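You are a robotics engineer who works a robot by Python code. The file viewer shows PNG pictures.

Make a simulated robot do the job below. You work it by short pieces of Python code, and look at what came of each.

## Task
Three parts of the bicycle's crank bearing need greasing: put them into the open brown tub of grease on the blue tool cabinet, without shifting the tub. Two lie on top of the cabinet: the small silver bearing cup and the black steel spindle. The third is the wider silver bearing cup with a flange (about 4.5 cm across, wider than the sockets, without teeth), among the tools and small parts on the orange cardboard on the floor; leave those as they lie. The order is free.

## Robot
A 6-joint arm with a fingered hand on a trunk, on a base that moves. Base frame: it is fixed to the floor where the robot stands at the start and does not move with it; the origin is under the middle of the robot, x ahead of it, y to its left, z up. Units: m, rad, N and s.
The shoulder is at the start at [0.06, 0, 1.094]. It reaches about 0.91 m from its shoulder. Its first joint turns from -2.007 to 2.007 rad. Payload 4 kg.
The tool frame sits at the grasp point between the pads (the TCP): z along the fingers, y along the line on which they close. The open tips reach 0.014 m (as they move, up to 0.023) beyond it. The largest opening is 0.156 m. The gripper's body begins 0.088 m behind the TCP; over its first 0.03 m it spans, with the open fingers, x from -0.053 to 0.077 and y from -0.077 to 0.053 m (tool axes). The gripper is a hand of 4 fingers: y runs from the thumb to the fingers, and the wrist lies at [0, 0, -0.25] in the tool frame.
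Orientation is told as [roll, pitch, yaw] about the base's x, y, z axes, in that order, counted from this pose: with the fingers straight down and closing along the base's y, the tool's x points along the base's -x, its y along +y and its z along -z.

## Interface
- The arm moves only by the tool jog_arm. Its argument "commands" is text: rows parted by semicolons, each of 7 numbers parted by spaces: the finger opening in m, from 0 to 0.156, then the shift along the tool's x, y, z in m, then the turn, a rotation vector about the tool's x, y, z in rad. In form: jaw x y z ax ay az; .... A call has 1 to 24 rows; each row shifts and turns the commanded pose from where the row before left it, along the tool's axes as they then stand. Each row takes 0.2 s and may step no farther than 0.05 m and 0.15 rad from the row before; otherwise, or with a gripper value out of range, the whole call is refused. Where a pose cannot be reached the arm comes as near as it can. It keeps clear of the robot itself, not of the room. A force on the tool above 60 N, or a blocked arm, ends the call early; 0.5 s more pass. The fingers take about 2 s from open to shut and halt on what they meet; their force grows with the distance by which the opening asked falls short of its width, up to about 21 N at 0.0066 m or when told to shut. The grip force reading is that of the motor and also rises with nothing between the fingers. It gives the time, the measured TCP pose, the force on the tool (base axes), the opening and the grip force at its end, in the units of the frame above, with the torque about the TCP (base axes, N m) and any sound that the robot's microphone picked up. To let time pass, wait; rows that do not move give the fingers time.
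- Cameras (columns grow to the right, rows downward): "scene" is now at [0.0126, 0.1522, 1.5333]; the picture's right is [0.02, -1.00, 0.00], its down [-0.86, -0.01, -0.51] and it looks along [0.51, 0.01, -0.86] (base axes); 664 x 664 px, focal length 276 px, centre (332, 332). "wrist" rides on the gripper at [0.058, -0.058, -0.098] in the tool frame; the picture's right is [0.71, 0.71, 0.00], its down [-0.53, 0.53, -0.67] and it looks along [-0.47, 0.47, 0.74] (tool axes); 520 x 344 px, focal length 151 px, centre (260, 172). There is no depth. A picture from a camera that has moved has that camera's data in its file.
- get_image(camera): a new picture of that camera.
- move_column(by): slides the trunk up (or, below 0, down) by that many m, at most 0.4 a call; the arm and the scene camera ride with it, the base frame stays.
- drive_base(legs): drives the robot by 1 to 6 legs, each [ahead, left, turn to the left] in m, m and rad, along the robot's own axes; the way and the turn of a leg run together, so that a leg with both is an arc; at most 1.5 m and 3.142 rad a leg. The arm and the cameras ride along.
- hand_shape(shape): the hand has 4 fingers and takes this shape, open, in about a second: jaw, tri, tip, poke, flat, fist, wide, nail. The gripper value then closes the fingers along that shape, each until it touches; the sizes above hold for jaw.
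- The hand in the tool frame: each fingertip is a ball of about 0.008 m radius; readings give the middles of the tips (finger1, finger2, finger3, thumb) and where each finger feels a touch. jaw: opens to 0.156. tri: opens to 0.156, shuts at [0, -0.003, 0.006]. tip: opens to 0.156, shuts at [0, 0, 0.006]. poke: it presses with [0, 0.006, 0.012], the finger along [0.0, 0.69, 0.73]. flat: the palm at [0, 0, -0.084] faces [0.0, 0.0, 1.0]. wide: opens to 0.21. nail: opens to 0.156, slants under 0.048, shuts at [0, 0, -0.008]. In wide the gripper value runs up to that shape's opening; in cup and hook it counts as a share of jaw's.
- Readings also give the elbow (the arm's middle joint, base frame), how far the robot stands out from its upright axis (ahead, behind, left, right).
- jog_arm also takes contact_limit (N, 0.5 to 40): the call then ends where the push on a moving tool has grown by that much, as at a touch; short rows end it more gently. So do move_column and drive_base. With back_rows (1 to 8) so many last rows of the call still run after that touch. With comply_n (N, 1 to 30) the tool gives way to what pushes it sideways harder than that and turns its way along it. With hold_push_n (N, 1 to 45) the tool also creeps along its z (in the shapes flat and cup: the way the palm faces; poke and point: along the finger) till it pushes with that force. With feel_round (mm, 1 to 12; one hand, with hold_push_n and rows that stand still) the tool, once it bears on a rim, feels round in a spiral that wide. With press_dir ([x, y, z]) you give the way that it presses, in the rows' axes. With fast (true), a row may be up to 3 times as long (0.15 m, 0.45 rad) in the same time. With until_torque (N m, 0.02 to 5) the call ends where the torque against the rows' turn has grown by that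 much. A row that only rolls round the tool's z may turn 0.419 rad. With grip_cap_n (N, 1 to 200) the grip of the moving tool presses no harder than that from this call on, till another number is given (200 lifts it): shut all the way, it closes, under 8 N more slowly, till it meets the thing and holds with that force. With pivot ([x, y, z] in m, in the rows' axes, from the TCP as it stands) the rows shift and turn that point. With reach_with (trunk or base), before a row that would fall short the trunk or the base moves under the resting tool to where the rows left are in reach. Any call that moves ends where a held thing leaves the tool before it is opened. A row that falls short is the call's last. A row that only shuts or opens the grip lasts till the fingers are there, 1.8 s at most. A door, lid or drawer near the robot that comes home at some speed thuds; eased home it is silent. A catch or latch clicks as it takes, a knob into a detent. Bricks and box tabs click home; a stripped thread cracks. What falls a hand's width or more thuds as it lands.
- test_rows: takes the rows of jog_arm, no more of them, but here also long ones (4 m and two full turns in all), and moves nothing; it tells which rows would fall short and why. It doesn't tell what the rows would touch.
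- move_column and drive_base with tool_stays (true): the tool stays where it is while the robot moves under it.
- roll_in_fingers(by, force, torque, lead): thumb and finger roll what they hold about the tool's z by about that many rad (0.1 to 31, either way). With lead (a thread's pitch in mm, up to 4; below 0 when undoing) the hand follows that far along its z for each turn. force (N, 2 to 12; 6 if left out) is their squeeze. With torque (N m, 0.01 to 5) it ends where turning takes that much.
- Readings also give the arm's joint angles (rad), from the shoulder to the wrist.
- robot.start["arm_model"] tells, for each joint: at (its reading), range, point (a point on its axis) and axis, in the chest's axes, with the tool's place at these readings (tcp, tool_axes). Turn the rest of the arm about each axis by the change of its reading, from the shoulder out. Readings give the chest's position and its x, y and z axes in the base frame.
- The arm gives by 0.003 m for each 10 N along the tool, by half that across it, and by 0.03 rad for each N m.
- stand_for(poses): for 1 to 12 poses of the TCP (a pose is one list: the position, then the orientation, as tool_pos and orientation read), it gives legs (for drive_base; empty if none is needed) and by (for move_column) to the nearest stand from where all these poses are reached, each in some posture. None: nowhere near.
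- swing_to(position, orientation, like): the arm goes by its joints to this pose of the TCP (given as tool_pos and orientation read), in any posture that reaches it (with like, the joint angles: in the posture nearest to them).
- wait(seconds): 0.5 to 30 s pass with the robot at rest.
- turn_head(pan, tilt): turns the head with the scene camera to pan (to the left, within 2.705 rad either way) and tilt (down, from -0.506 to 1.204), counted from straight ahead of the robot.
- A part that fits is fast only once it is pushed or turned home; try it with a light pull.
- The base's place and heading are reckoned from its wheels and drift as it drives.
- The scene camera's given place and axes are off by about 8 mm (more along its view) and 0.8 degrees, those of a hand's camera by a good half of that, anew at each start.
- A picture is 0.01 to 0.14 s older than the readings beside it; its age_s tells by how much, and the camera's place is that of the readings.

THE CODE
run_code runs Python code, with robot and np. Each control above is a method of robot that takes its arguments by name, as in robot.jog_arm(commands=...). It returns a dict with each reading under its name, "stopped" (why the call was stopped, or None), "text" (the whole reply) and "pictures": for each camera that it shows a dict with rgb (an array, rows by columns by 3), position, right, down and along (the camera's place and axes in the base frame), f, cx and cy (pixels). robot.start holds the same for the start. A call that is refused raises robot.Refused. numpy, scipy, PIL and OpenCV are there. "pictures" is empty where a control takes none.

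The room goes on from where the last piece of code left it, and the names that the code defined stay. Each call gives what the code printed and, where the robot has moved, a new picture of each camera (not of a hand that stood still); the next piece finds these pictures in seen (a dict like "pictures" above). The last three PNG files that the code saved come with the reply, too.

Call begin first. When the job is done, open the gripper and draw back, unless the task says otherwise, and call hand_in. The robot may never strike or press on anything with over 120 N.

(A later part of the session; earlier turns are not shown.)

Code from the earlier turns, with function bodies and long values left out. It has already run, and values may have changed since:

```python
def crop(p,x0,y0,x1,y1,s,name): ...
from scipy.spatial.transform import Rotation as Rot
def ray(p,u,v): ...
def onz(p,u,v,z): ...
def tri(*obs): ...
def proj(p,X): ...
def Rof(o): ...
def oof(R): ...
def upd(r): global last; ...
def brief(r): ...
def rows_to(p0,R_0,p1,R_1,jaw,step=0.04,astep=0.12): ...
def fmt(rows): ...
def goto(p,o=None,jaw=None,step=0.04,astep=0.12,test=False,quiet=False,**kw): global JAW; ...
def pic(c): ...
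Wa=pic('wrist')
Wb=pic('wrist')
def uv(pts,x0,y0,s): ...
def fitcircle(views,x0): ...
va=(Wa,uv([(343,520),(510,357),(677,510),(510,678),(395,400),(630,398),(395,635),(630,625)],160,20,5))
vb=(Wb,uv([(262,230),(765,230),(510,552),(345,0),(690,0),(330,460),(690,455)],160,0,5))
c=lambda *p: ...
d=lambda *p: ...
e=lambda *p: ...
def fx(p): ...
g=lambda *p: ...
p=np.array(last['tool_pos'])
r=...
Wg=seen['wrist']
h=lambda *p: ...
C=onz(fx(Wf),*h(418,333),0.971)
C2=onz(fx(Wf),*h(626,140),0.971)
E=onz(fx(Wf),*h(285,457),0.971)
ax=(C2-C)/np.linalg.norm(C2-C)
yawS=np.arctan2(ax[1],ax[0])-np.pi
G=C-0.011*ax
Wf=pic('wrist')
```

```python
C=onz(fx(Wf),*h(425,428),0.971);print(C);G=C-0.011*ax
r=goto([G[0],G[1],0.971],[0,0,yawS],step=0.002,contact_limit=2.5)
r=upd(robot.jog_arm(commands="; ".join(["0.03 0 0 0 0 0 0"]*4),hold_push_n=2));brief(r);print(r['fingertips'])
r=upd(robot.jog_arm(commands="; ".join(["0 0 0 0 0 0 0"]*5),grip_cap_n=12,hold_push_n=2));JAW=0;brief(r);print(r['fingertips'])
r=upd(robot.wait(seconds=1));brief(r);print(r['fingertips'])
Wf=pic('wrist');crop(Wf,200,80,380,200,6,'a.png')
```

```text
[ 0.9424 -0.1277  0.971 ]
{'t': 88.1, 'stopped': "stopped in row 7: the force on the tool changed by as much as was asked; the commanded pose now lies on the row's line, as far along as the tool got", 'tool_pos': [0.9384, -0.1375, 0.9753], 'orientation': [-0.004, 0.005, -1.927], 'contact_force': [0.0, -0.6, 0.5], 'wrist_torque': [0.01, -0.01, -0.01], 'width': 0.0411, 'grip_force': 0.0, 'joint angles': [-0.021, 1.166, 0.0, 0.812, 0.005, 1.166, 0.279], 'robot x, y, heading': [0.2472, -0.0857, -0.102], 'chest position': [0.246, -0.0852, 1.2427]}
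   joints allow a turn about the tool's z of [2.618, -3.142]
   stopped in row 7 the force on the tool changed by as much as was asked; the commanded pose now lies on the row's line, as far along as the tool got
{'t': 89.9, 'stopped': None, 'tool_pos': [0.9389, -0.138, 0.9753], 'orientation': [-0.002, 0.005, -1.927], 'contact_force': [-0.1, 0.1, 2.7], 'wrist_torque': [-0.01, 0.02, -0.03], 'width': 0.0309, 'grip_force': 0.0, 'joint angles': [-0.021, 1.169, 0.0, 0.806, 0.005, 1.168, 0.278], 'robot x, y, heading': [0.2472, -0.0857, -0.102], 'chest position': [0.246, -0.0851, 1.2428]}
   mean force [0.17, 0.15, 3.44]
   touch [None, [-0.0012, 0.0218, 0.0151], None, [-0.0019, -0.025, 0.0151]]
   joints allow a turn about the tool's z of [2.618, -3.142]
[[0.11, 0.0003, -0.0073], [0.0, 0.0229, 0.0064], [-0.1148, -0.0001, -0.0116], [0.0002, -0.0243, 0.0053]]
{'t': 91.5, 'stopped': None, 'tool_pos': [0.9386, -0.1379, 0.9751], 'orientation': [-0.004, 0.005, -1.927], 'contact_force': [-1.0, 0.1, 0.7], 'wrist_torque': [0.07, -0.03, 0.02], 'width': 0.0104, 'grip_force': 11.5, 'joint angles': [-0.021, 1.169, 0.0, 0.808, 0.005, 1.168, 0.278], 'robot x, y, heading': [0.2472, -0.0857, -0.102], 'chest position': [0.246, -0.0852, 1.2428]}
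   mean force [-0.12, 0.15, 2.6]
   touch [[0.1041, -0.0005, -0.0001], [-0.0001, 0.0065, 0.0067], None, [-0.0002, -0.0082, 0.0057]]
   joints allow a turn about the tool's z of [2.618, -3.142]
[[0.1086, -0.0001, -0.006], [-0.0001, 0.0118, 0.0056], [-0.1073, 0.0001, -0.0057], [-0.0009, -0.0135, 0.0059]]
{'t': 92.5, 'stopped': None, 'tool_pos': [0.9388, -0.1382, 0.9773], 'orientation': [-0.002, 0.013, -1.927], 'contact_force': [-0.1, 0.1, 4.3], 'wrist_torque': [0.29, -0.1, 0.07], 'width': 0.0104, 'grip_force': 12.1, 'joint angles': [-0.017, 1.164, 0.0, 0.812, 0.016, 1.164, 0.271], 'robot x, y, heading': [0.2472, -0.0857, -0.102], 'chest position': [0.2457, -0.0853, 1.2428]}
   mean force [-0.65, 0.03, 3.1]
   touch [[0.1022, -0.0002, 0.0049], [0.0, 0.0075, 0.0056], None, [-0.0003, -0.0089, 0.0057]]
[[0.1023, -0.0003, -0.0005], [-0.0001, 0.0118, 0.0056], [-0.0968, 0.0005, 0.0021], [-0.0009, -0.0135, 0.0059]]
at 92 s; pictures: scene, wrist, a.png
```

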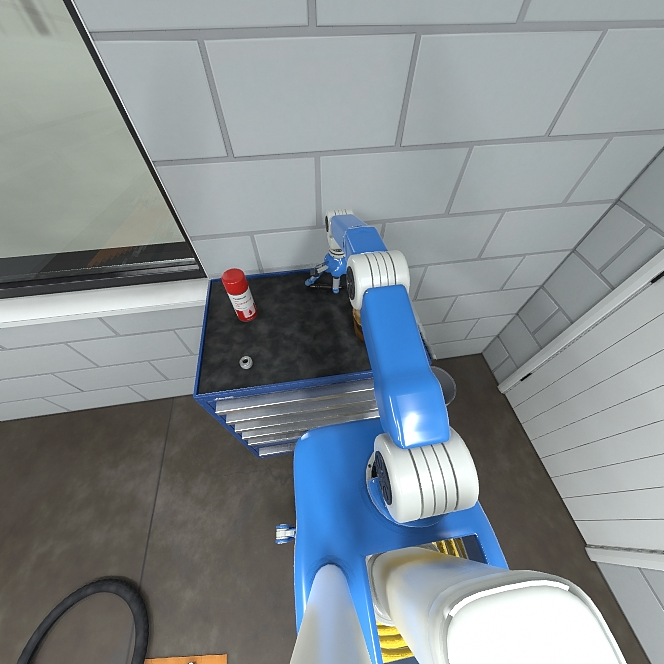

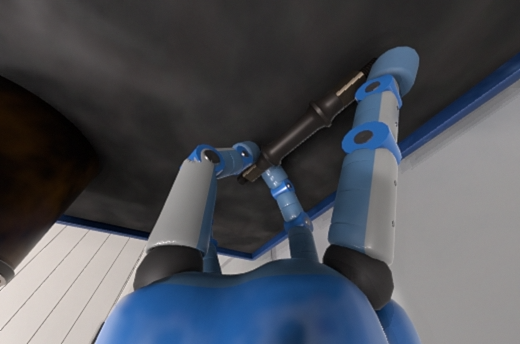

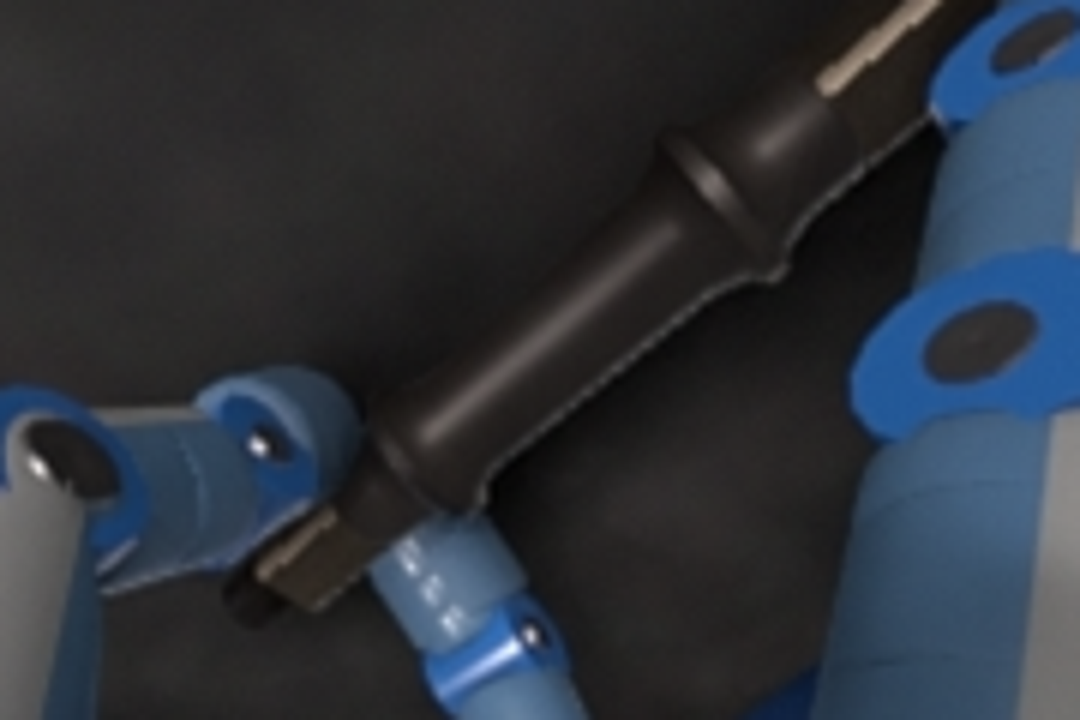

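```python
p0=np.array(last['tool_pos']);L=0.10
def arc(hh): return np.array([p0[0],p0[1],0.976+hh])+ax*(L-np.sqrt(L*L-hh*hh))
for hh in (0.015,0.035):
    r=goto(arc(hh),[0,0,yawS],step=0.003,quiet=True)
    r=upd(robot.wait(seconds=0.5));brief(r);print(r['fingertips'])
```

```text
{'t': 94.4, 'stopped': None, 'tool_pos': [0.9396, -0.1381, 0.9874], 'orientation': [0.001, -0.016, -1.933], 'contact_force': [-0.2, -0.1, -1.7], 'wrist_torque': [0.01, -0.01, 0.04], 'width': 0.0105, 'grip_force': 11.8, 'joint angles': [-0.031, 1.148, 0.0, 0.808, -0.014, 1.187, 0.302], 'robot x, y, heading': [0.2472, -0.0857, -0.102], 'chest position': [0.2462, -0.0851, 1.2428]}
   mean force [0.17, 0.13, -1.91]
   touch [None, [0.0003, 0.0075, 0.0061], None, [-0.0003, -0.008, 0.0065]]
[[0.1016, -0.0003, 0.0001], [0.0, 0.0126, 0.0063], [-0.0933, 0.0009, 0.0042], [-0.0009, -0.0135, 0.0059]]
{'t': 97.2, 'stopped': None, 'tool_pos': [0.941, -0.1316, 1.0121], 'orientation': [-0.003, 0.001, -1.925], 'contact_force': [0.3, -0.5, -2.0], 'wrist_torque': [-0.01, 0.02, 0.04], 'width': 0.0104, 'grip_force': 11.3, 'joint angles': [-0.033, 1.117, 0.0, 0.796, 0.002, 1.229, 0.291], 'robot x, y, heading': [0.2472, -0.0857, -0.102], 'chest position': [0.2453, -0.0863, 1.2421]}
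   mean force [-0.45, -0.04, -1.94]
   touch [None, [-0.0002, 0.0071, 0.0058], None, [0.0005, -0.0073, 0.0059]]
[[0.1016, -0.0003, 0.0001], [0.0008, 0.0125, 0.0053], [-0.0892, -0.0001, 0.005], [-0.0009, -0.0135, 0.0059]]
at 97 s; pictures: scene, wrist
```

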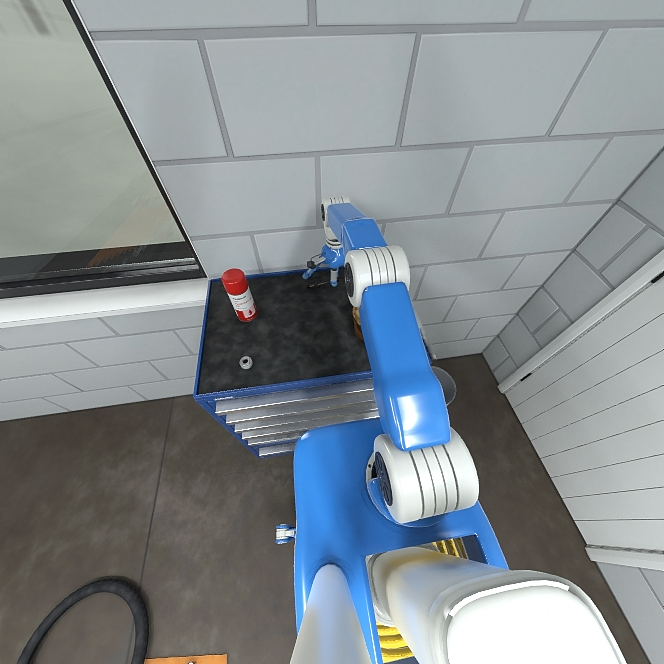

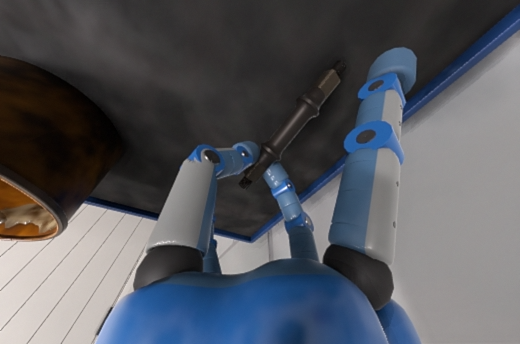

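```python
for hh in (0.06,0.08,0.092):
    r=goto(arc(hh),[0,0,yawS],step=0.004,quiet=True)
    r=upd(robot.wait(seconds=0.5));print(r['tool_pos'],r['mean force'],r['width'],r.get('touch'),r['fingertips'])
r=goto(arc(0.092)+[0,0,0.025],[0,0,yawS],step=0.003,quiet=True)
r=upd(robot.wait(seconds=1.5));brief(r);print(r['fingertips'])
Wf=pic('wrist');crop(Wf,200,80,380,200,6,'a.png')
crop(pic('scene'),270,220,400,330,7,'b.png')
```

```text
[0.9432, -0.1204, 1.036] [-0.12, -0.08, -1.65] 0.0105 [None, [-0.0001, 0.0073, 0.0064], None, [0.0007, -0.0087, 0.0063]] [[0.1016, -0.0003, 0.0001], [0.0008, 0.0125, 0.0053], [-0.0892, -0.0001, 0.005], [-0.0009, -0.0135, 0.0059]]
[0.9551, -0.1008, 1.0568] [0.06, 0.0, -1.99] 0.0103 [None, [0.0005, 0.0074, 0.0061], None, [0.0, -0.0071, 0.0066]] [[0.1016, -0.0003, 0.0001], [0.0008, 0.0125, 0.0053], [-0.0892, -0.0001, 0.005], [-0.0009, -0.0135, 0.0059]]
[0.9603, -0.0806, 1.0666] [-0.04, -0.01, -1.98] 0.0105 [None, [-0.0001, 0.007, 0.0075], None, [-0.0001, -0.0078, 0.0058]] [[0.1016, -0.0003, 0.0001], [0.0008, 0.0125, 0.0053], [-0.0892, -0.0001, 0.005], [-0.0009, -0.0135, 0.0059]]
{'t': 107.7, 'stopped': None, 'tool_pos': [0.9589, -0.0813, 1.0928], 'orientation': [-0.001, 0.001, -1.928], 'contact_force': [0.7, -0.1, -2.0], 'wrist_torque': [-0.03, 0.02, -0.04], 'width': 0.0105, 'grip_force': 12.2, 'joint angles': [-0.113, 1.22, 0.0, 0.372, 0.002, 1.552, 0.374], 'robot x, y, heading': [0.2472, -0.0857, -0.102], 'chest position': [0.2453, -0.0862, 1.2421]}
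   mean force [0.0, 0.12, -2.35]
   touch [None, [0.0002, 0.0076, 0.0067], None, [-0.0001, -0.008, 0.0062]]
[[0.1016, -0.0003, 0.0001], [0.0008, 0.0125, 0.0053], [-0.0892, -0.0001, 0.005], [-0.0009, -0.0135, 0.0059]]
at 108 s; pictures: scene, wrist, a.png, b.png
```

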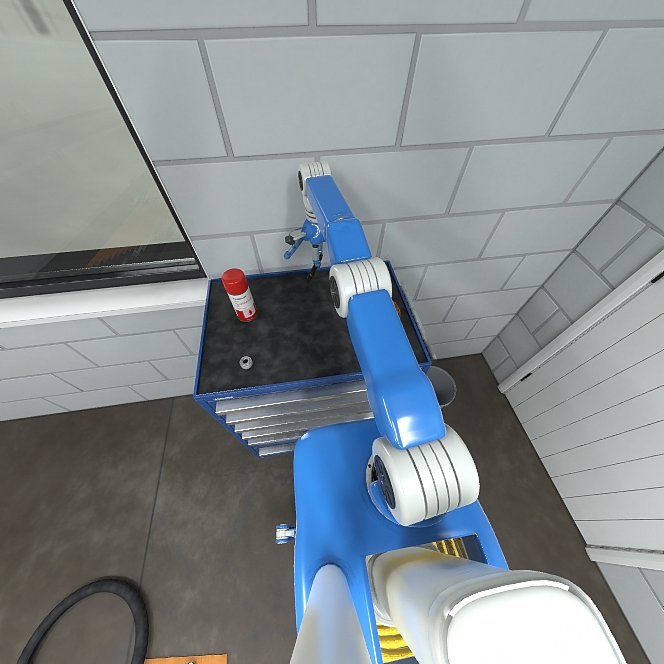

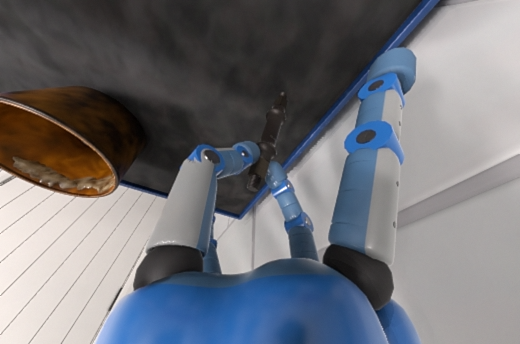

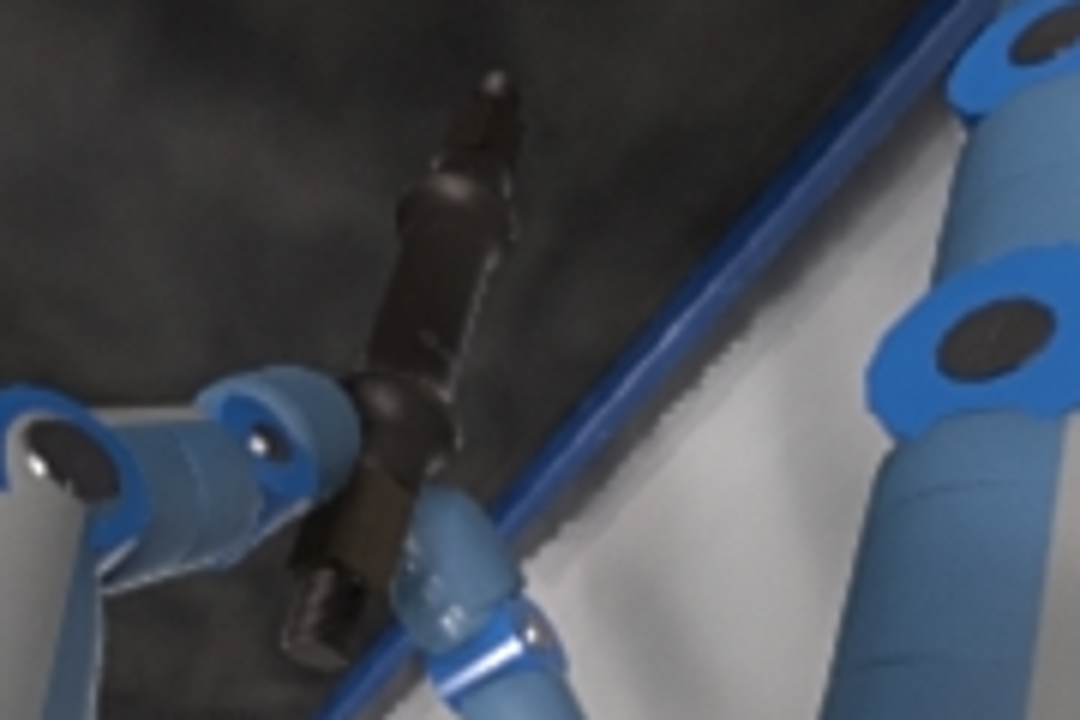

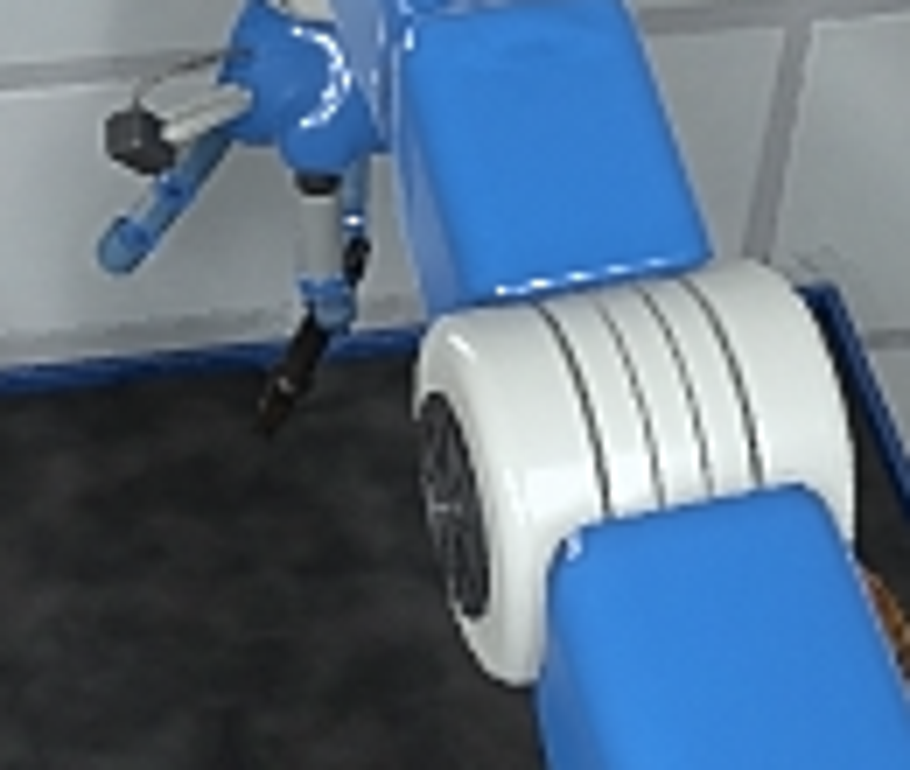

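```python
def tool_ray(W,u,v,r=None):
    r=r or last;R=Rof(r['orientation']);p=np.array(r['tool_pos']);o,dd=ray(fx(W),u,v);return R.T@(o-p),R.T@dd
for px in [h(497,75),h(315,650)]:
    o,dd=tool_ray(Wf,*px);print(o+dd*(0-o[1])/dd[1])
goto([0.86,-0.10,1.19],[0,0,yawS],step=0.008);T1=pic('wrist')
goto([0.745,-0.20,1.19],[0,0,yawS],step=0.008);r=upd(robot.wait(seconds=1));brief(r);T2=pic('wrist')
crop(T1,40,40,280,220,4,'a.png');crop(T2,160,20,360,200,5,'b.png')
```

```text
[0.041  0.     0.1143]
[-0.0075  0.     -0.0202]
{'t': 111.7, 'stopped': None, 'tool_pos': [0.8589, -0.101, 1.1905], 'orientation': [-0.001, 0.003, -1.928], 'contact_force': [-0.6, 0.2, -2.1], 'wrist_torque': [-0.01, 0.02, 0.01], 'width': 0.0106, 'grip_force': 11.9, 'joint angles': [-0.08, 0.599, 0.0, 1.183, 0.002, 1.361, 0.34], 'robot x, y, heading': [0.2472, -0.0857, -0.102], 'chest position': [0.2458, -0.0866, 1.2419]}
   touch [None, [0.0007, 0.0067, 0.0056], None, [0.0007, -0.0068, 0.0067]]
   joints allow a turn about the tool's z of [2.618, -3.316]
{'t': 115.9, 'stopped': None, 'tool_pos': [0.7459, -0.2001, 1.1906], 'orientation': [-0.002, -0.007, -1.929], 'contact_force': [0.4, -0.8, -2.5], 'wrist_torque': [0.01, 0.01, -0.02], 'width': 0.0106, 'grip_force': 12.0, 'joint angles': [0.14, 0.257, 0.0, 1.682, -0.007, 1.204, 0.122], 'robot x, y, heading': [0.2472, -0.0857, -0.102], 'chest position': [0.2463, -0.0846, 1.2426]}
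   touch [None, [0.0002, 0.0063, 0.0065], None, [0.0, -0.0061, 0.0064]]
   joints allow a turn about the tool's z of [2.793, -3.142]
{'t': 116.9, 'stopped': None, 'tool_pos': [0.7458, -0.2002, 1.1907], 'orientation': [-0.002, -0.007, -1.929], 'contact_force': [0.0, 0.5, -2.4], 'wrist_torque': [-0.02, 0.02, -0.01], 'width': 0.0106, 'grip_force': 12.4, 'joint angles': [0.14, 0.257, 0.0, 1.682, -0.007, 1.204, 0.124], 'robot x, y, heading': [0.2472, -0.0857, -0.102], 'chest position': [0.2461, -0.0846, 1.2426]}
   mean force [-0.02, -0.08, -2.01]
   touch [None, [0.0001, 0.0066, 0.0066], None, [0.0003, -0.007, 0.0073]]
at 117 s; pictures: scene, wrist, a.png, b.png
```

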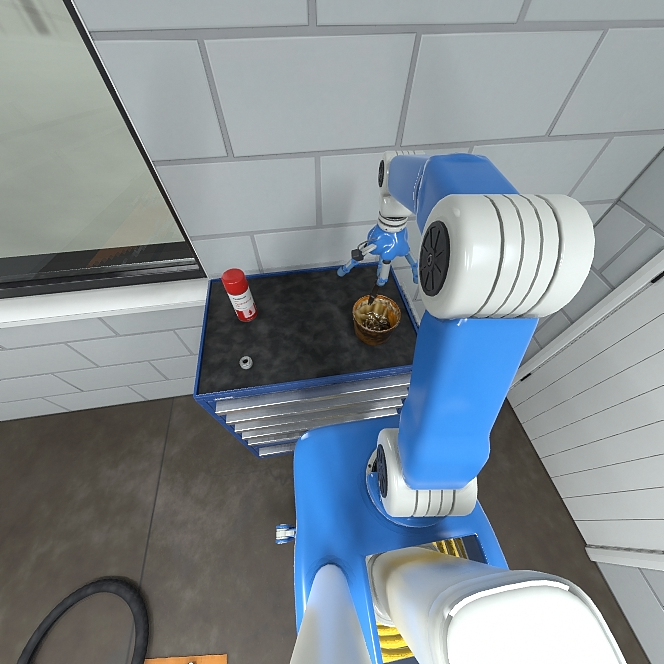

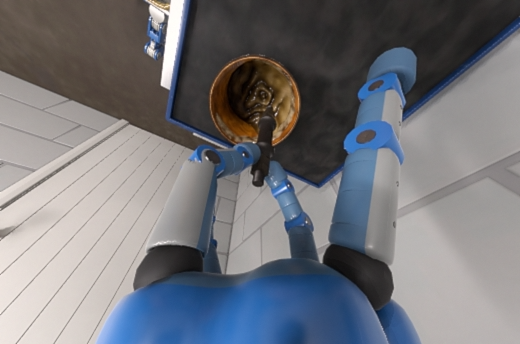

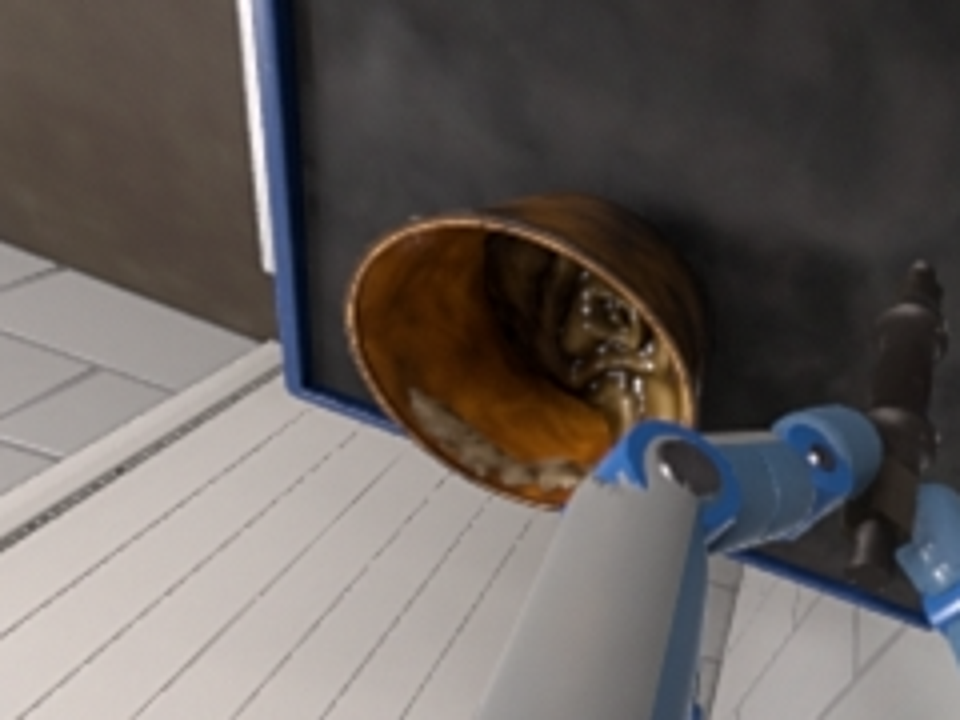

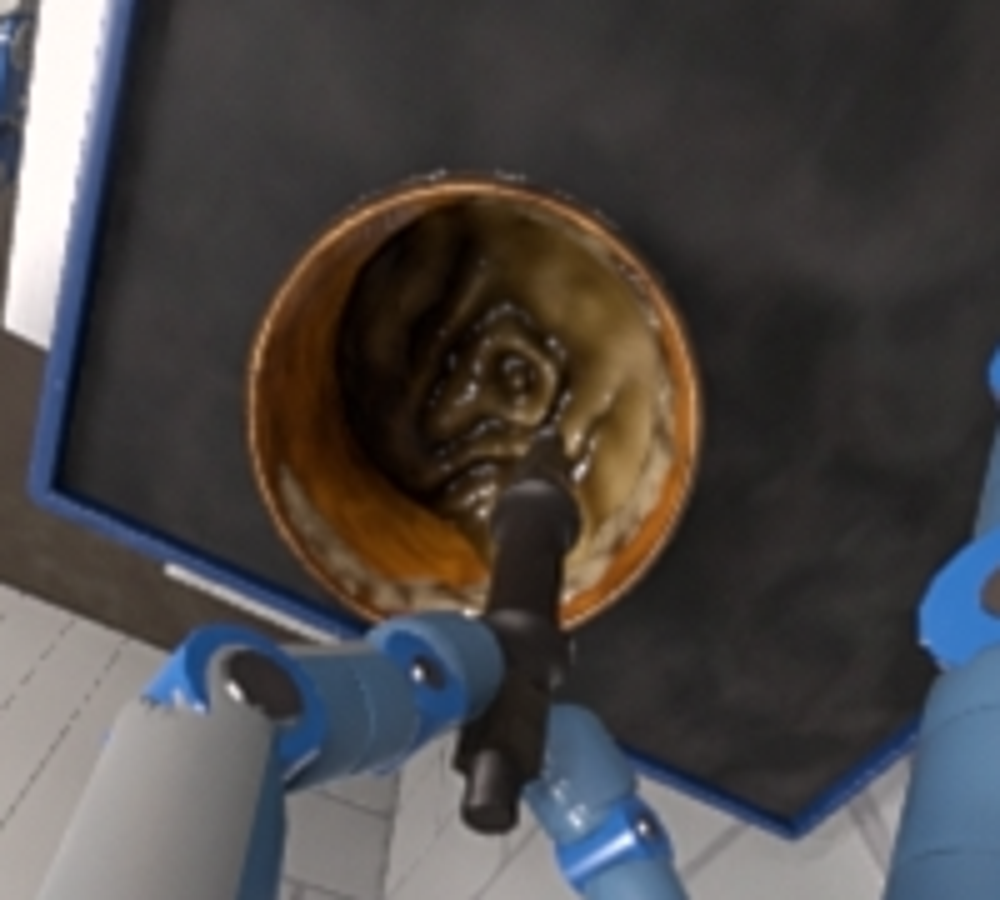

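```python
v1=(fx(T1),uv([(345,305),(460,213),(620,285),(697,410),(400,428),(550,507),(385,237)],40,40,4))
v2=(fx(T2),uv([(247,400),(470,178),(702,410),(310,245),(635,250),(310,578),(630,575)],160,20,5))
print(fitcircle([v1,v2],[0.75,-0.2,1.06,0.07]))
print(fitcircle([v1,v2,(fx(Wa),va[1]),(fx(Wb),vb[1])],[0.75,-0.2,1.06,0.07]))
print('grease',tri((fx(T1),*uv([(615,320)],40,40,4)[0]),(fx(T2),*uv([(513,372)],160,20,5)[0])))
for px in uv([(550,428),(489,815),(535,515)],160,20,5):
    o,dd=tool_ray(T2,*px);print(o+dd*(0-o[1])/dd[1])
```

```text
(array([ 0.7368, -0.2102,  1.0499,  0.0702]), np.float64(0.0021273388012718886))
(array([ 0.7389, -0.2084,  1.0539,  0.0694]), np.float64(0.004716842538803945))
grease (array([ 0.7473, -0.2011,  0.9797]), [0.0014100367801768705, 0.0014100367801771674])
[0.0165 0.     0.1157]
[-0.0037  0.     -0.0173]
[ 0.0093 -0.      0.0714]
at 117 s; pictures: none, as the robot has not moved
```

```python
TUB=np.array([0.738,-0.209,1.052]);ux=Rof([0,0,yawS])[:,0];print(ux)
q=TUB+0.024*ux
goto([q[0],q[1],1.19],[0,0,yawS],step=0.006,quiet=True)
goto([q[0],q[1],1.13],[0,0,yawS],step=0.005,contact_limit=3)
r=goto([q[0],q[1],1.075],[0,0,yawS],step=0.003,contact_limit=2)
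r=upd(robot.wait(seconds=0.7));brief(r)
T3=pic('wrist');crop(T3,160,20,360,200,5,'b.png')
for px in uv([(550,428)],160,20,5):
    o,dd=tool_ray(T3,*px);print(o+dd*(0-o[1])/dd[1])
```

```text
[0.3494 0.937  0.    ]
{'t': 120.8, 'stopped': None, 'tool_pos': [0.7455, -0.187, 1.1307], 'orientation': [-0.003, 0.002, -1.93], 'contact_force': [0.0, -0.2, -1.8], 'wrist_torque': [-0.05, 0.02, -0.01], 'width': 0.0102, 'grip_force': 12.0, 'joint angles': [0.115, 0.312, 0.0, 1.785, 0.002, 1.045, 0.147], 'robot x, y, heading': [0.2472, -0.0857, -0.102], 'chest position': [0.2462, -0.0847, 1.2426]}
   touch [None, [-0.0011, 0.0069, 0.0059], None, [0.0, -0.0072, 0.0067]]
   joints allow a turn about the tool's z of [2.793, -3.142]
{'t': 123.9, 'stopped': "stopped in row 13: the force on the tool changed by as much as was asked; the commanded pose now lies on the row's line, as far along as the tool got", 'tool_pos': [0.747, -0.1873, 1.0991], 'orientation': [0.005, 0.002, -1.929], 'contact_force': [-0.1, -0.3, -2.9], 'wrist_torque': [-0.01, -0.02, 0.02], 'width': 0.0098, 'grip_force': 12.2, 'joint angles': [0.113, 0.354, 0.0, 1.827, 0.0, 0.955, 0.147], 'robot x, y, heading': [0.2472, -0.0857, -0.102], 'chest position': [0.2458, -0.0846, 1.2425]}
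   touch [None, [0.0004, 0.0071, 0.006], None, [0.0002, -0.0069, 0.0074]]
   joints allow a turn about the tool's z of [2.793, -3.142]
   stopped in row 13 the force on the tool changed by as much as was asked; the commanded pose now lies on the row's line, as far along as the tool got
{'t': 124.6, 'stopped': None, 'tool_pos': [0.7471, -0.1875, 1.0991], 'orientation': [0.005, 0.002, -1.929], 'contact_force': [0.7, -0.8, -1.4], 'wrist_torque': [-0.02, 0.0, 0.03], 'width': 0.0098, 'grip_force': 11.6, 'joint angles': [0.115, 0.354, 0.0, 1.829, 0.0, 0.953, 0.147], 'robot x, y, heading': [0.2472, -0.0857, -0.102], 'chest position': [0.2459, -0.0847, 1.2426]}
   mean force [-0.09, -0.06, -1.86]
   touch [None, [0.0004, 0.0071, 0.006], None, [0.0005, -0.007, 0.0075]]
[0.0161 0.     0.1232]
at 125 s; pictures: scene, wrist, b.png
```

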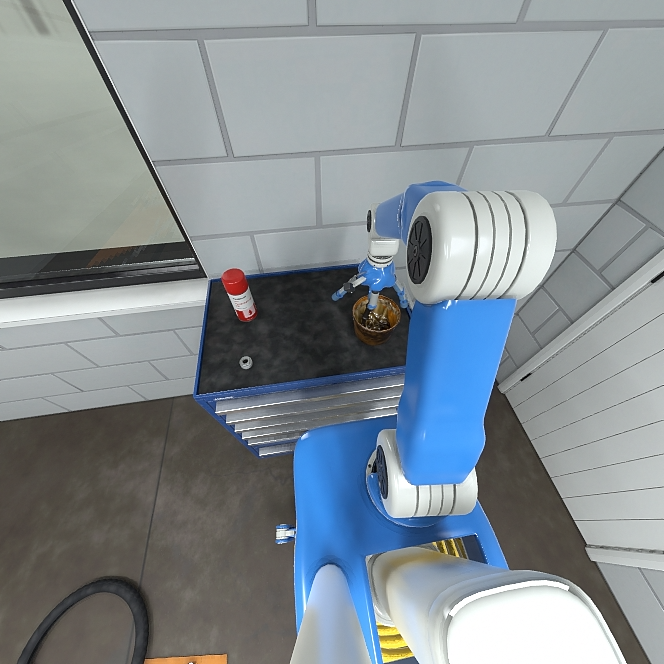

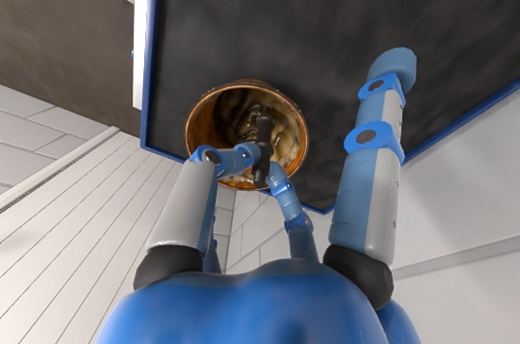

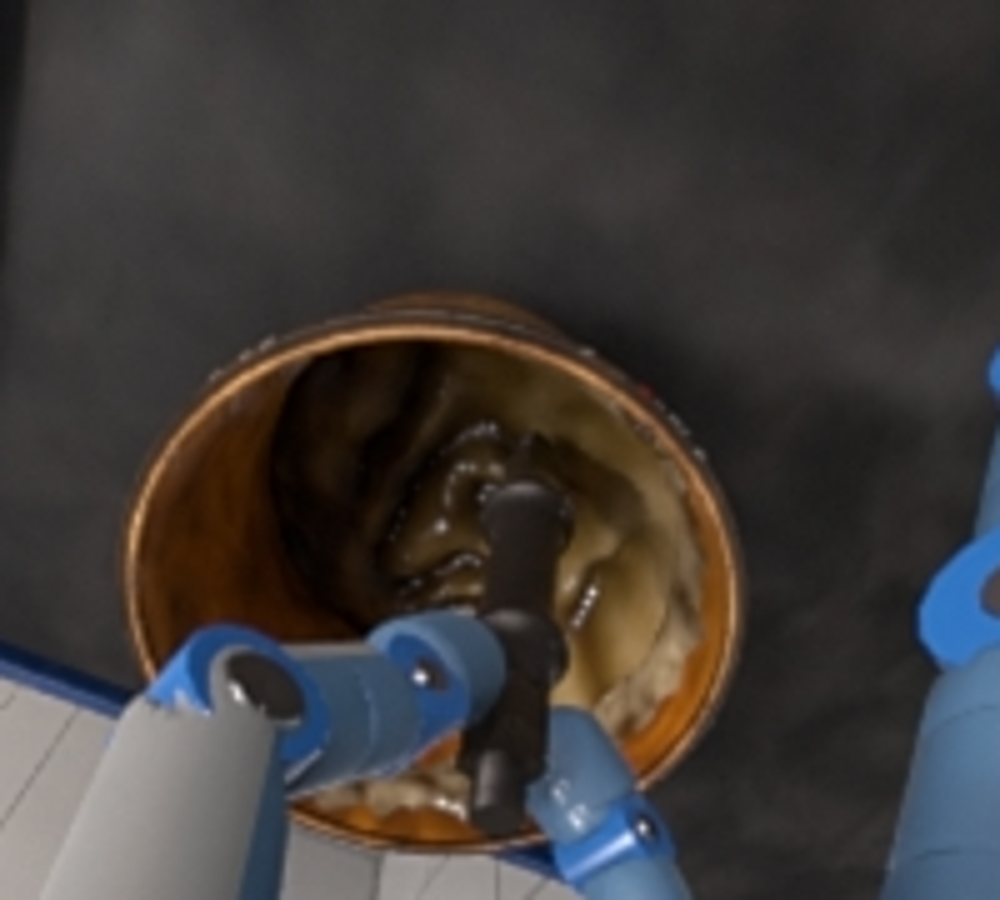

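```python
q=TUB-0.044*ux
p=np.array(last['tool_pos'])
goto(p+[0,0,0.02],[0,0,yawS],step=0.005,quiet=True)
goto([q[0],q[1],1.119],[0,0,yawS],step=0.004,contact_limit=2.5)
r=upd(robot.wait(seconds=0.7));brief(r)
r=goto([q[0],q[1],1.073],[0,0,yawS],step=0.003,contact_limit=2)
r=upd(robot.wait(seconds=0.7));brief(r)
T3=pic('wrist');crop(T3,160,20,360,200,5,'b.png')
```

```text
{'t': 130.1, 'stopped': None, 'tool_pos': [0.7249, -0.2513, 1.1172], 'orientation': [-0.004, 0.001, -1.929], 'contact_force': [0.3, 0.1, -2.6], 'wrist_torque': [-0.01, 0.0, 0.0], 'width': 0.0098, 'grip_force': 12.1, 'joint angles': [0.267, 0.326, 0.0, 1.808, 0.0, 1.009, -0.005], 'robot x, y, heading': [0.2472, -0.0857, -0.102], 'chest position': [0.247, -0.0858, 1.2421]}
   touch [None, [-0.0007, 0.0073, 0.0064], None, [0.0002, -0.0067, 0.0063]]
   joints allow a turn about the tool's z of [2.967, -2.967]
{'t': 130.8, 'stopped': None, 'tool_pos': [0.7248, -0.2513, 1.1173], 'orientation': [-0.004, 0.001, -1.929], 'contact_force': [0.8, -0.4, -2.0], 'wrist_torque': [-0.01, -0.01, 0.03], 'width': 0.0097, 'grip_force': 11.6, 'joint angles': [0.265, 0.326, 0.0, 1.81, 0.0, 1.009, -0.005], 'robot x, y, heading': [0.2472, -0.0857, -0.102], 'chest position': [0.2469, -0.0859, 1.2421]}
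   mean force [-0.26, 0.01, -2.47]
   touch [None, [0.0001, 0.0065, 0.0063], None, [-0.0006, -0.0068, 0.0072]]
{'t': 133.6, 'stopped': "stopped in row 11: the force on the tool changed by as much as was asked; the commanded pose now lies on the row's line, as far along as the tool got", 'tool_pos': [0.7227, -0.2519, 1.09], 'orientation': [-0.004, 0.001, -1.929], 'contact_force': [0.2, 0.4, -1.7], 'wrist_torque': [-0.05, 0.0, -0.01], 'width': 0.0098, 'grip_force': 11.7, 'joint angles': [0.269, 0.365, 0.0, 1.843, 0.0, 0.937, -0.007], 'robot x, y, heading': [0.2472, -0.0857, -0.102], 'chest position': [0.2467, -0.0858, 1.2421]}
   touch [None, [0.0005, 0.0071, 0.0063], None, [-0.0005, -0.0079, 0.0074]]
   joints allow a turn about the tool's z of [2.967, -2.967]
   stopped in row 11 the force on the tool changed by as much as was asked; the commanded pose now lies on the row's line, as far along as the tool got
{'t': 134.3, 'stopped': None, 'tool_pos': [0.7228, -0.252, 1.0899], 'orientation': [-0.004, 0.001, -1.929], 'contact_force': [0.5, -0.2, -1.3], 'wrist_torque': [0.0, -0.01, -0.01], 'width': 0.0098, 'grip_force': 11.9, 'joint angles': [0.269, 0.365, 0.0, 1.843, 0.0, 0.937, -0.007], 'robot x, y, heading': [0.2472, -0.0857, -0.102], 'chest position': [0.2469, -0.0859, 1.2421]}
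   mean force [-0.24, 0.24, -2.04]
   touch [None, [-0.0006, 0.007, 0.0062], None, [-0.0001, -0.007, 0.0075]]
at 134 s; pictures: scene, wrist, b.png
```

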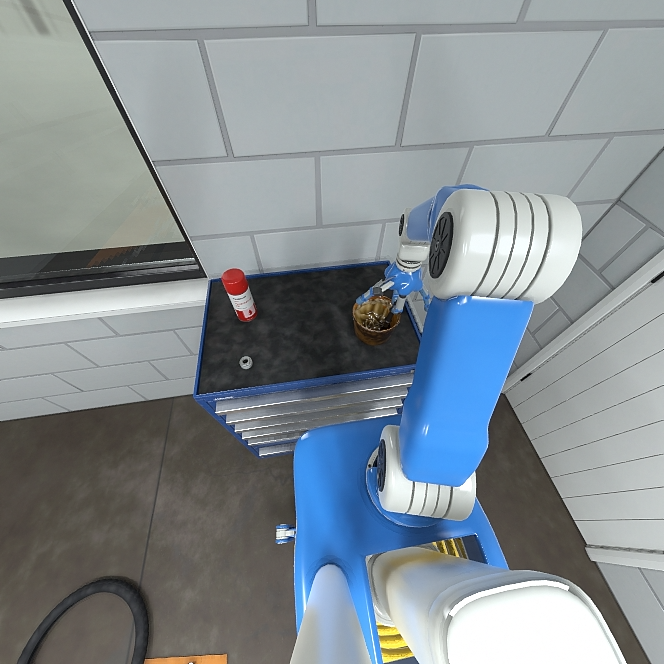

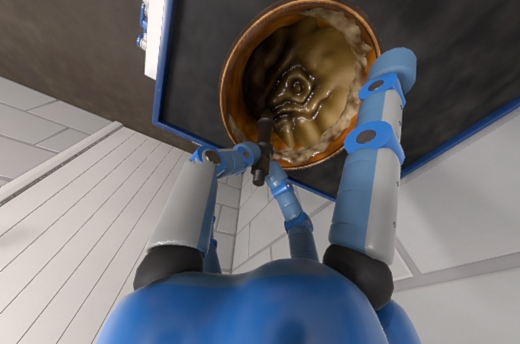

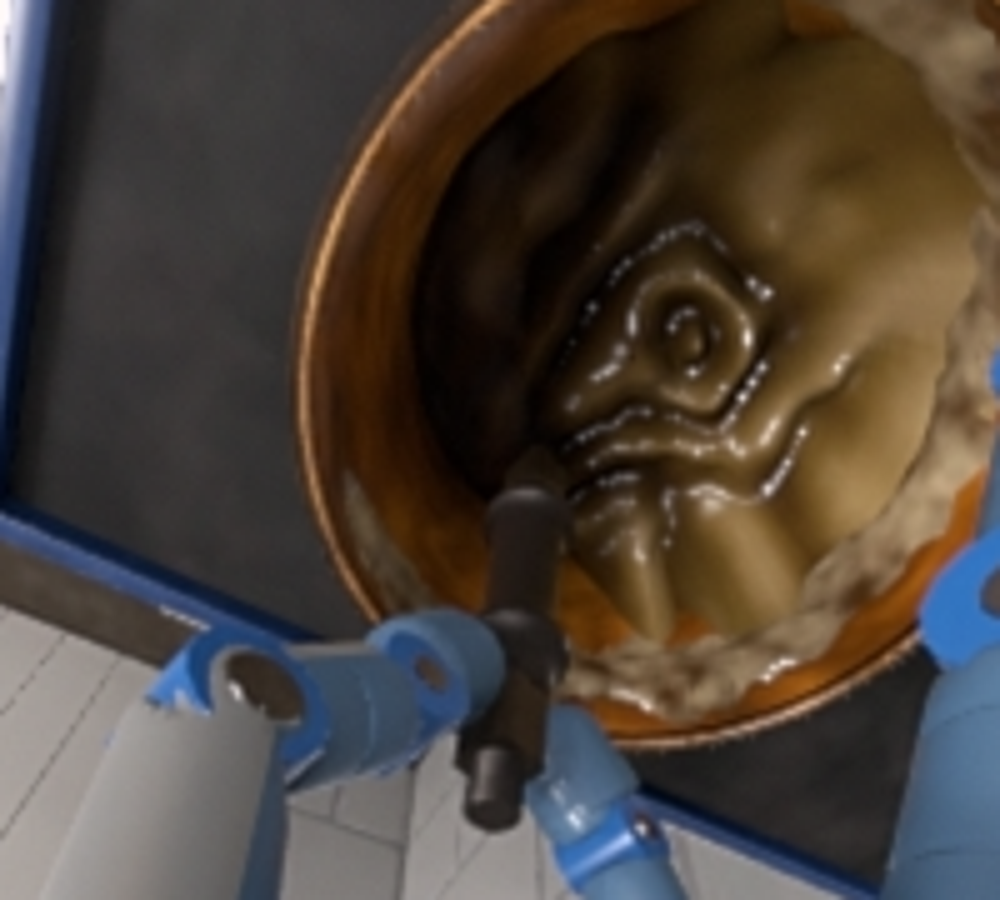

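```python
q=TUB-0.049*ux
p=np.array(last['tool_pos'])
goto(p+[0,0,0.006],[0,0,yawS],step=0.003,quiet=True)
goto([q[0],q[1],1.096],[0,0,yawS],step=0.002,contact_limit=2.5,quiet=True)
r=goto([q[0],q[1],1.078],[0,0,yawS],step=0.0015,contact_limit=2)
p=np.array(last['tool_pos']);R=Rof(last['orientation'])
Lp=0.102;Plow=p+R@np.array([0.005,0,0.108]);print('low',Plow,(Plow-TUB)@ux)
uy=Rof([0,0,yawS])[:,1]
def lean(a,tilt,dz=0):
    a=np.radians(a);Rt=Rot.from_rotvec(np.radians(tilt)*np.cross([0,0,1],ux)).as_matrix()@Rof([0,0,yawS])
    pin=Plow+Lp*(np.sin(a)*ux+np.cos(a)*np.array([0,0,1.]))+[0,0,dz]
    return pin-Rt@np.array([0,0,0.006]),Rt
for a in (4,12,22):
    r=goto(*lean(a,0,-0.0005),step=0.003,quiet=True,contact_limit=4)
    r2=upd(robot.wait(seconds=0.5));print(a,r['stopped'],r2['tool_pos'],r2['mean force'],r2.get('touch'))
T3=pic('wrist');crop(T3,160,20,360,200,5,'b.png')
```

```text
{'t': 137.8, 'stopped': "stopped in row 6: the force on the tool changed by as much as was asked; the commanded pose now lies on the row's line, as far along as the tool got", 'tool_pos': [0.7214, -0.2543, 1.0904], 'orientation': [-0.001, -0.01, -1.929], 'contact_force': [-0.3, 0.2, -1.8], 'wrist_torque': [0.04, 0.03, -0.01], 'width': 0.0102, 'grip_force': 12.1, 'joint angles': [0.271, 0.363, 0.0, 1.845, -0.01, 0.935, -0.002], 'robot x, y, heading': [0.2472, -0.0857, -0.102], 'chest position': [0.247, -0.0858, 1.2421]}
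   touch [None, [0.0001, 0.0068, 0.0061], None, [0.0001, -0.0068, 0.0058]]
   joints allow a turn about the tool's z of [2.967, -2.967]
   stopped in row 6 the force on the tool changed by as much as was asked; the commanded pose now lies on the row's line, as far along as the tool got
low [ 0.7227 -0.2506  0.9824] -0.04432505078399005
4 stopped in row 4: the force on the tool changed by as much as was asked; the commanded pose now lies on the row's line, as far along as the tool got [0.7244, -0.247, 1.0897] [0.07, -0.4, 0.35] [None, [-0.0006, 0.0067, 0.0056], None, [0.0001, -0.0071, 0.007]]
12 stopped in row 6: the force on the tool changed by as much as was asked; the commanded pose now lies on the row's line, as far along as the tool got [0.7295, -0.2295, 1.0896] [-0.12, -0.39, 1.85] [None, [0.0003, 0.007, 0.0061], None, [-0.0002, -0.0073, 0.0067]]
22 stopped in row 4: the force on the tool changed by as much as was asked; the commanded pose now lies on the row's line, as far along as the tool got [0.7333, -0.224, 1.0894] [0.06, -0.75, -0.4] [None, [-0.0008, 0.0068, 0.007], None, [0.0002, -0.0071, 0.0058]]
at 144 s; pictures: scene, wrist, b.png
```

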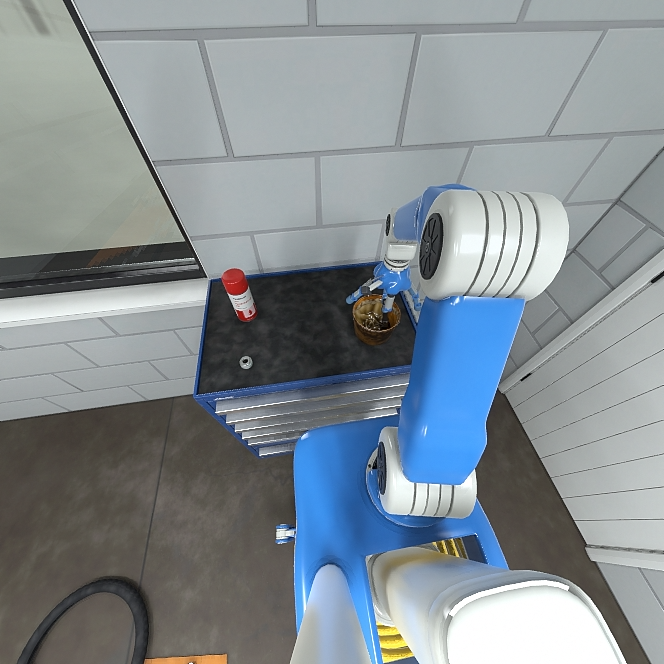

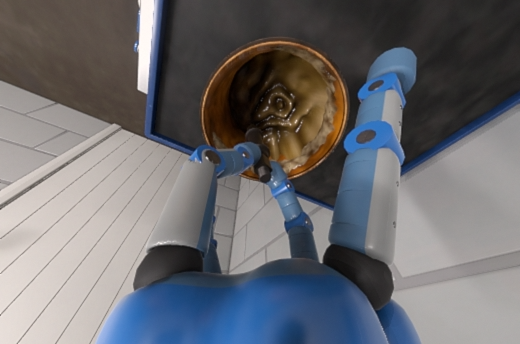

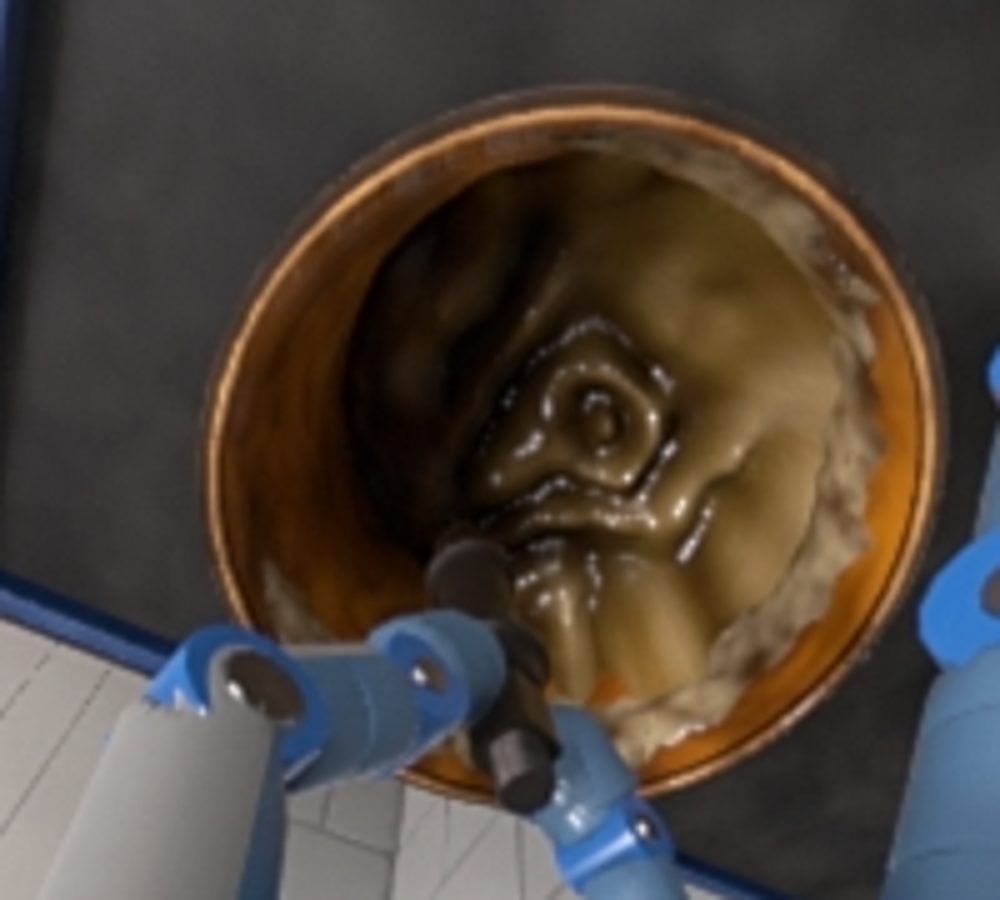

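```python
def rel(dp,rv=(0,0,0),n=1,still=0,**kw):
    R=Rof(last['orientation']);rows=[];Rc=R.copy();rvl=R.T@np.array(rv,float)/n
    for i in range(n):
        rows.append([JAW,*(Rc.T@np.array(dp,float)/n),*rvl]);Rc=Rc@Rot.from_rotvec(rvl).as_matrix()
    rows+=[[JAW,0,0,0,0,0,0]]*still
    return upd(robot.jog_arm(commands=fmt(rows),**kw))
Plow2=Plow+0.004*ux;tax=np.cross([0,0,1],ux);tilt=0;corr=0
for i in range(9):
    p=np.array(last['tool_pos']);pin=p+Rof(last['orientation'])[:,2]*0.006
    x=(pin-Plow2)@ux;a=np.arctan2(x,pin[2]-Plow2[2])
    if a>np.radians(42): break
    dx=0.006;dz=-dx*np.tan(a+0.03)*0.85+corr
    dt=np.radians(4) if (x>0.036 and tilt<np.radians(19)) else 0;tilt+=dt
    r=rel(dx*ux+[0,0,dz]+dt*0.006*ux,dt*tax,n=3,still=4)
    fz=r['mean force'][2];corr=float(np.clip((fz+1.0)*0.0005,-0.001,0.001))
    print(round(np.degrees(a)),r['stopped'],r['tool_pos'],r['mean force'],r.get('touch'))
    if fz>3 or np.hypot(*r['mean force'][:2])>2 or r['stopped']: break
T3=pic('wrist');crop(T3,160,20,360,200,5,'b.png');crop(pic('scene'),320,250,440,360,7,'a.png')
```

```text
14 None [0.7363, -0.2186, 1.0879] [0.12, 0.22, 3.11] [None, [0.0001, 0.0072, 0.0054], None, [-0.0003, -0.0072, 0.0058]]
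at 146 s; pictures: scene, wrist, b.png, a.png
```

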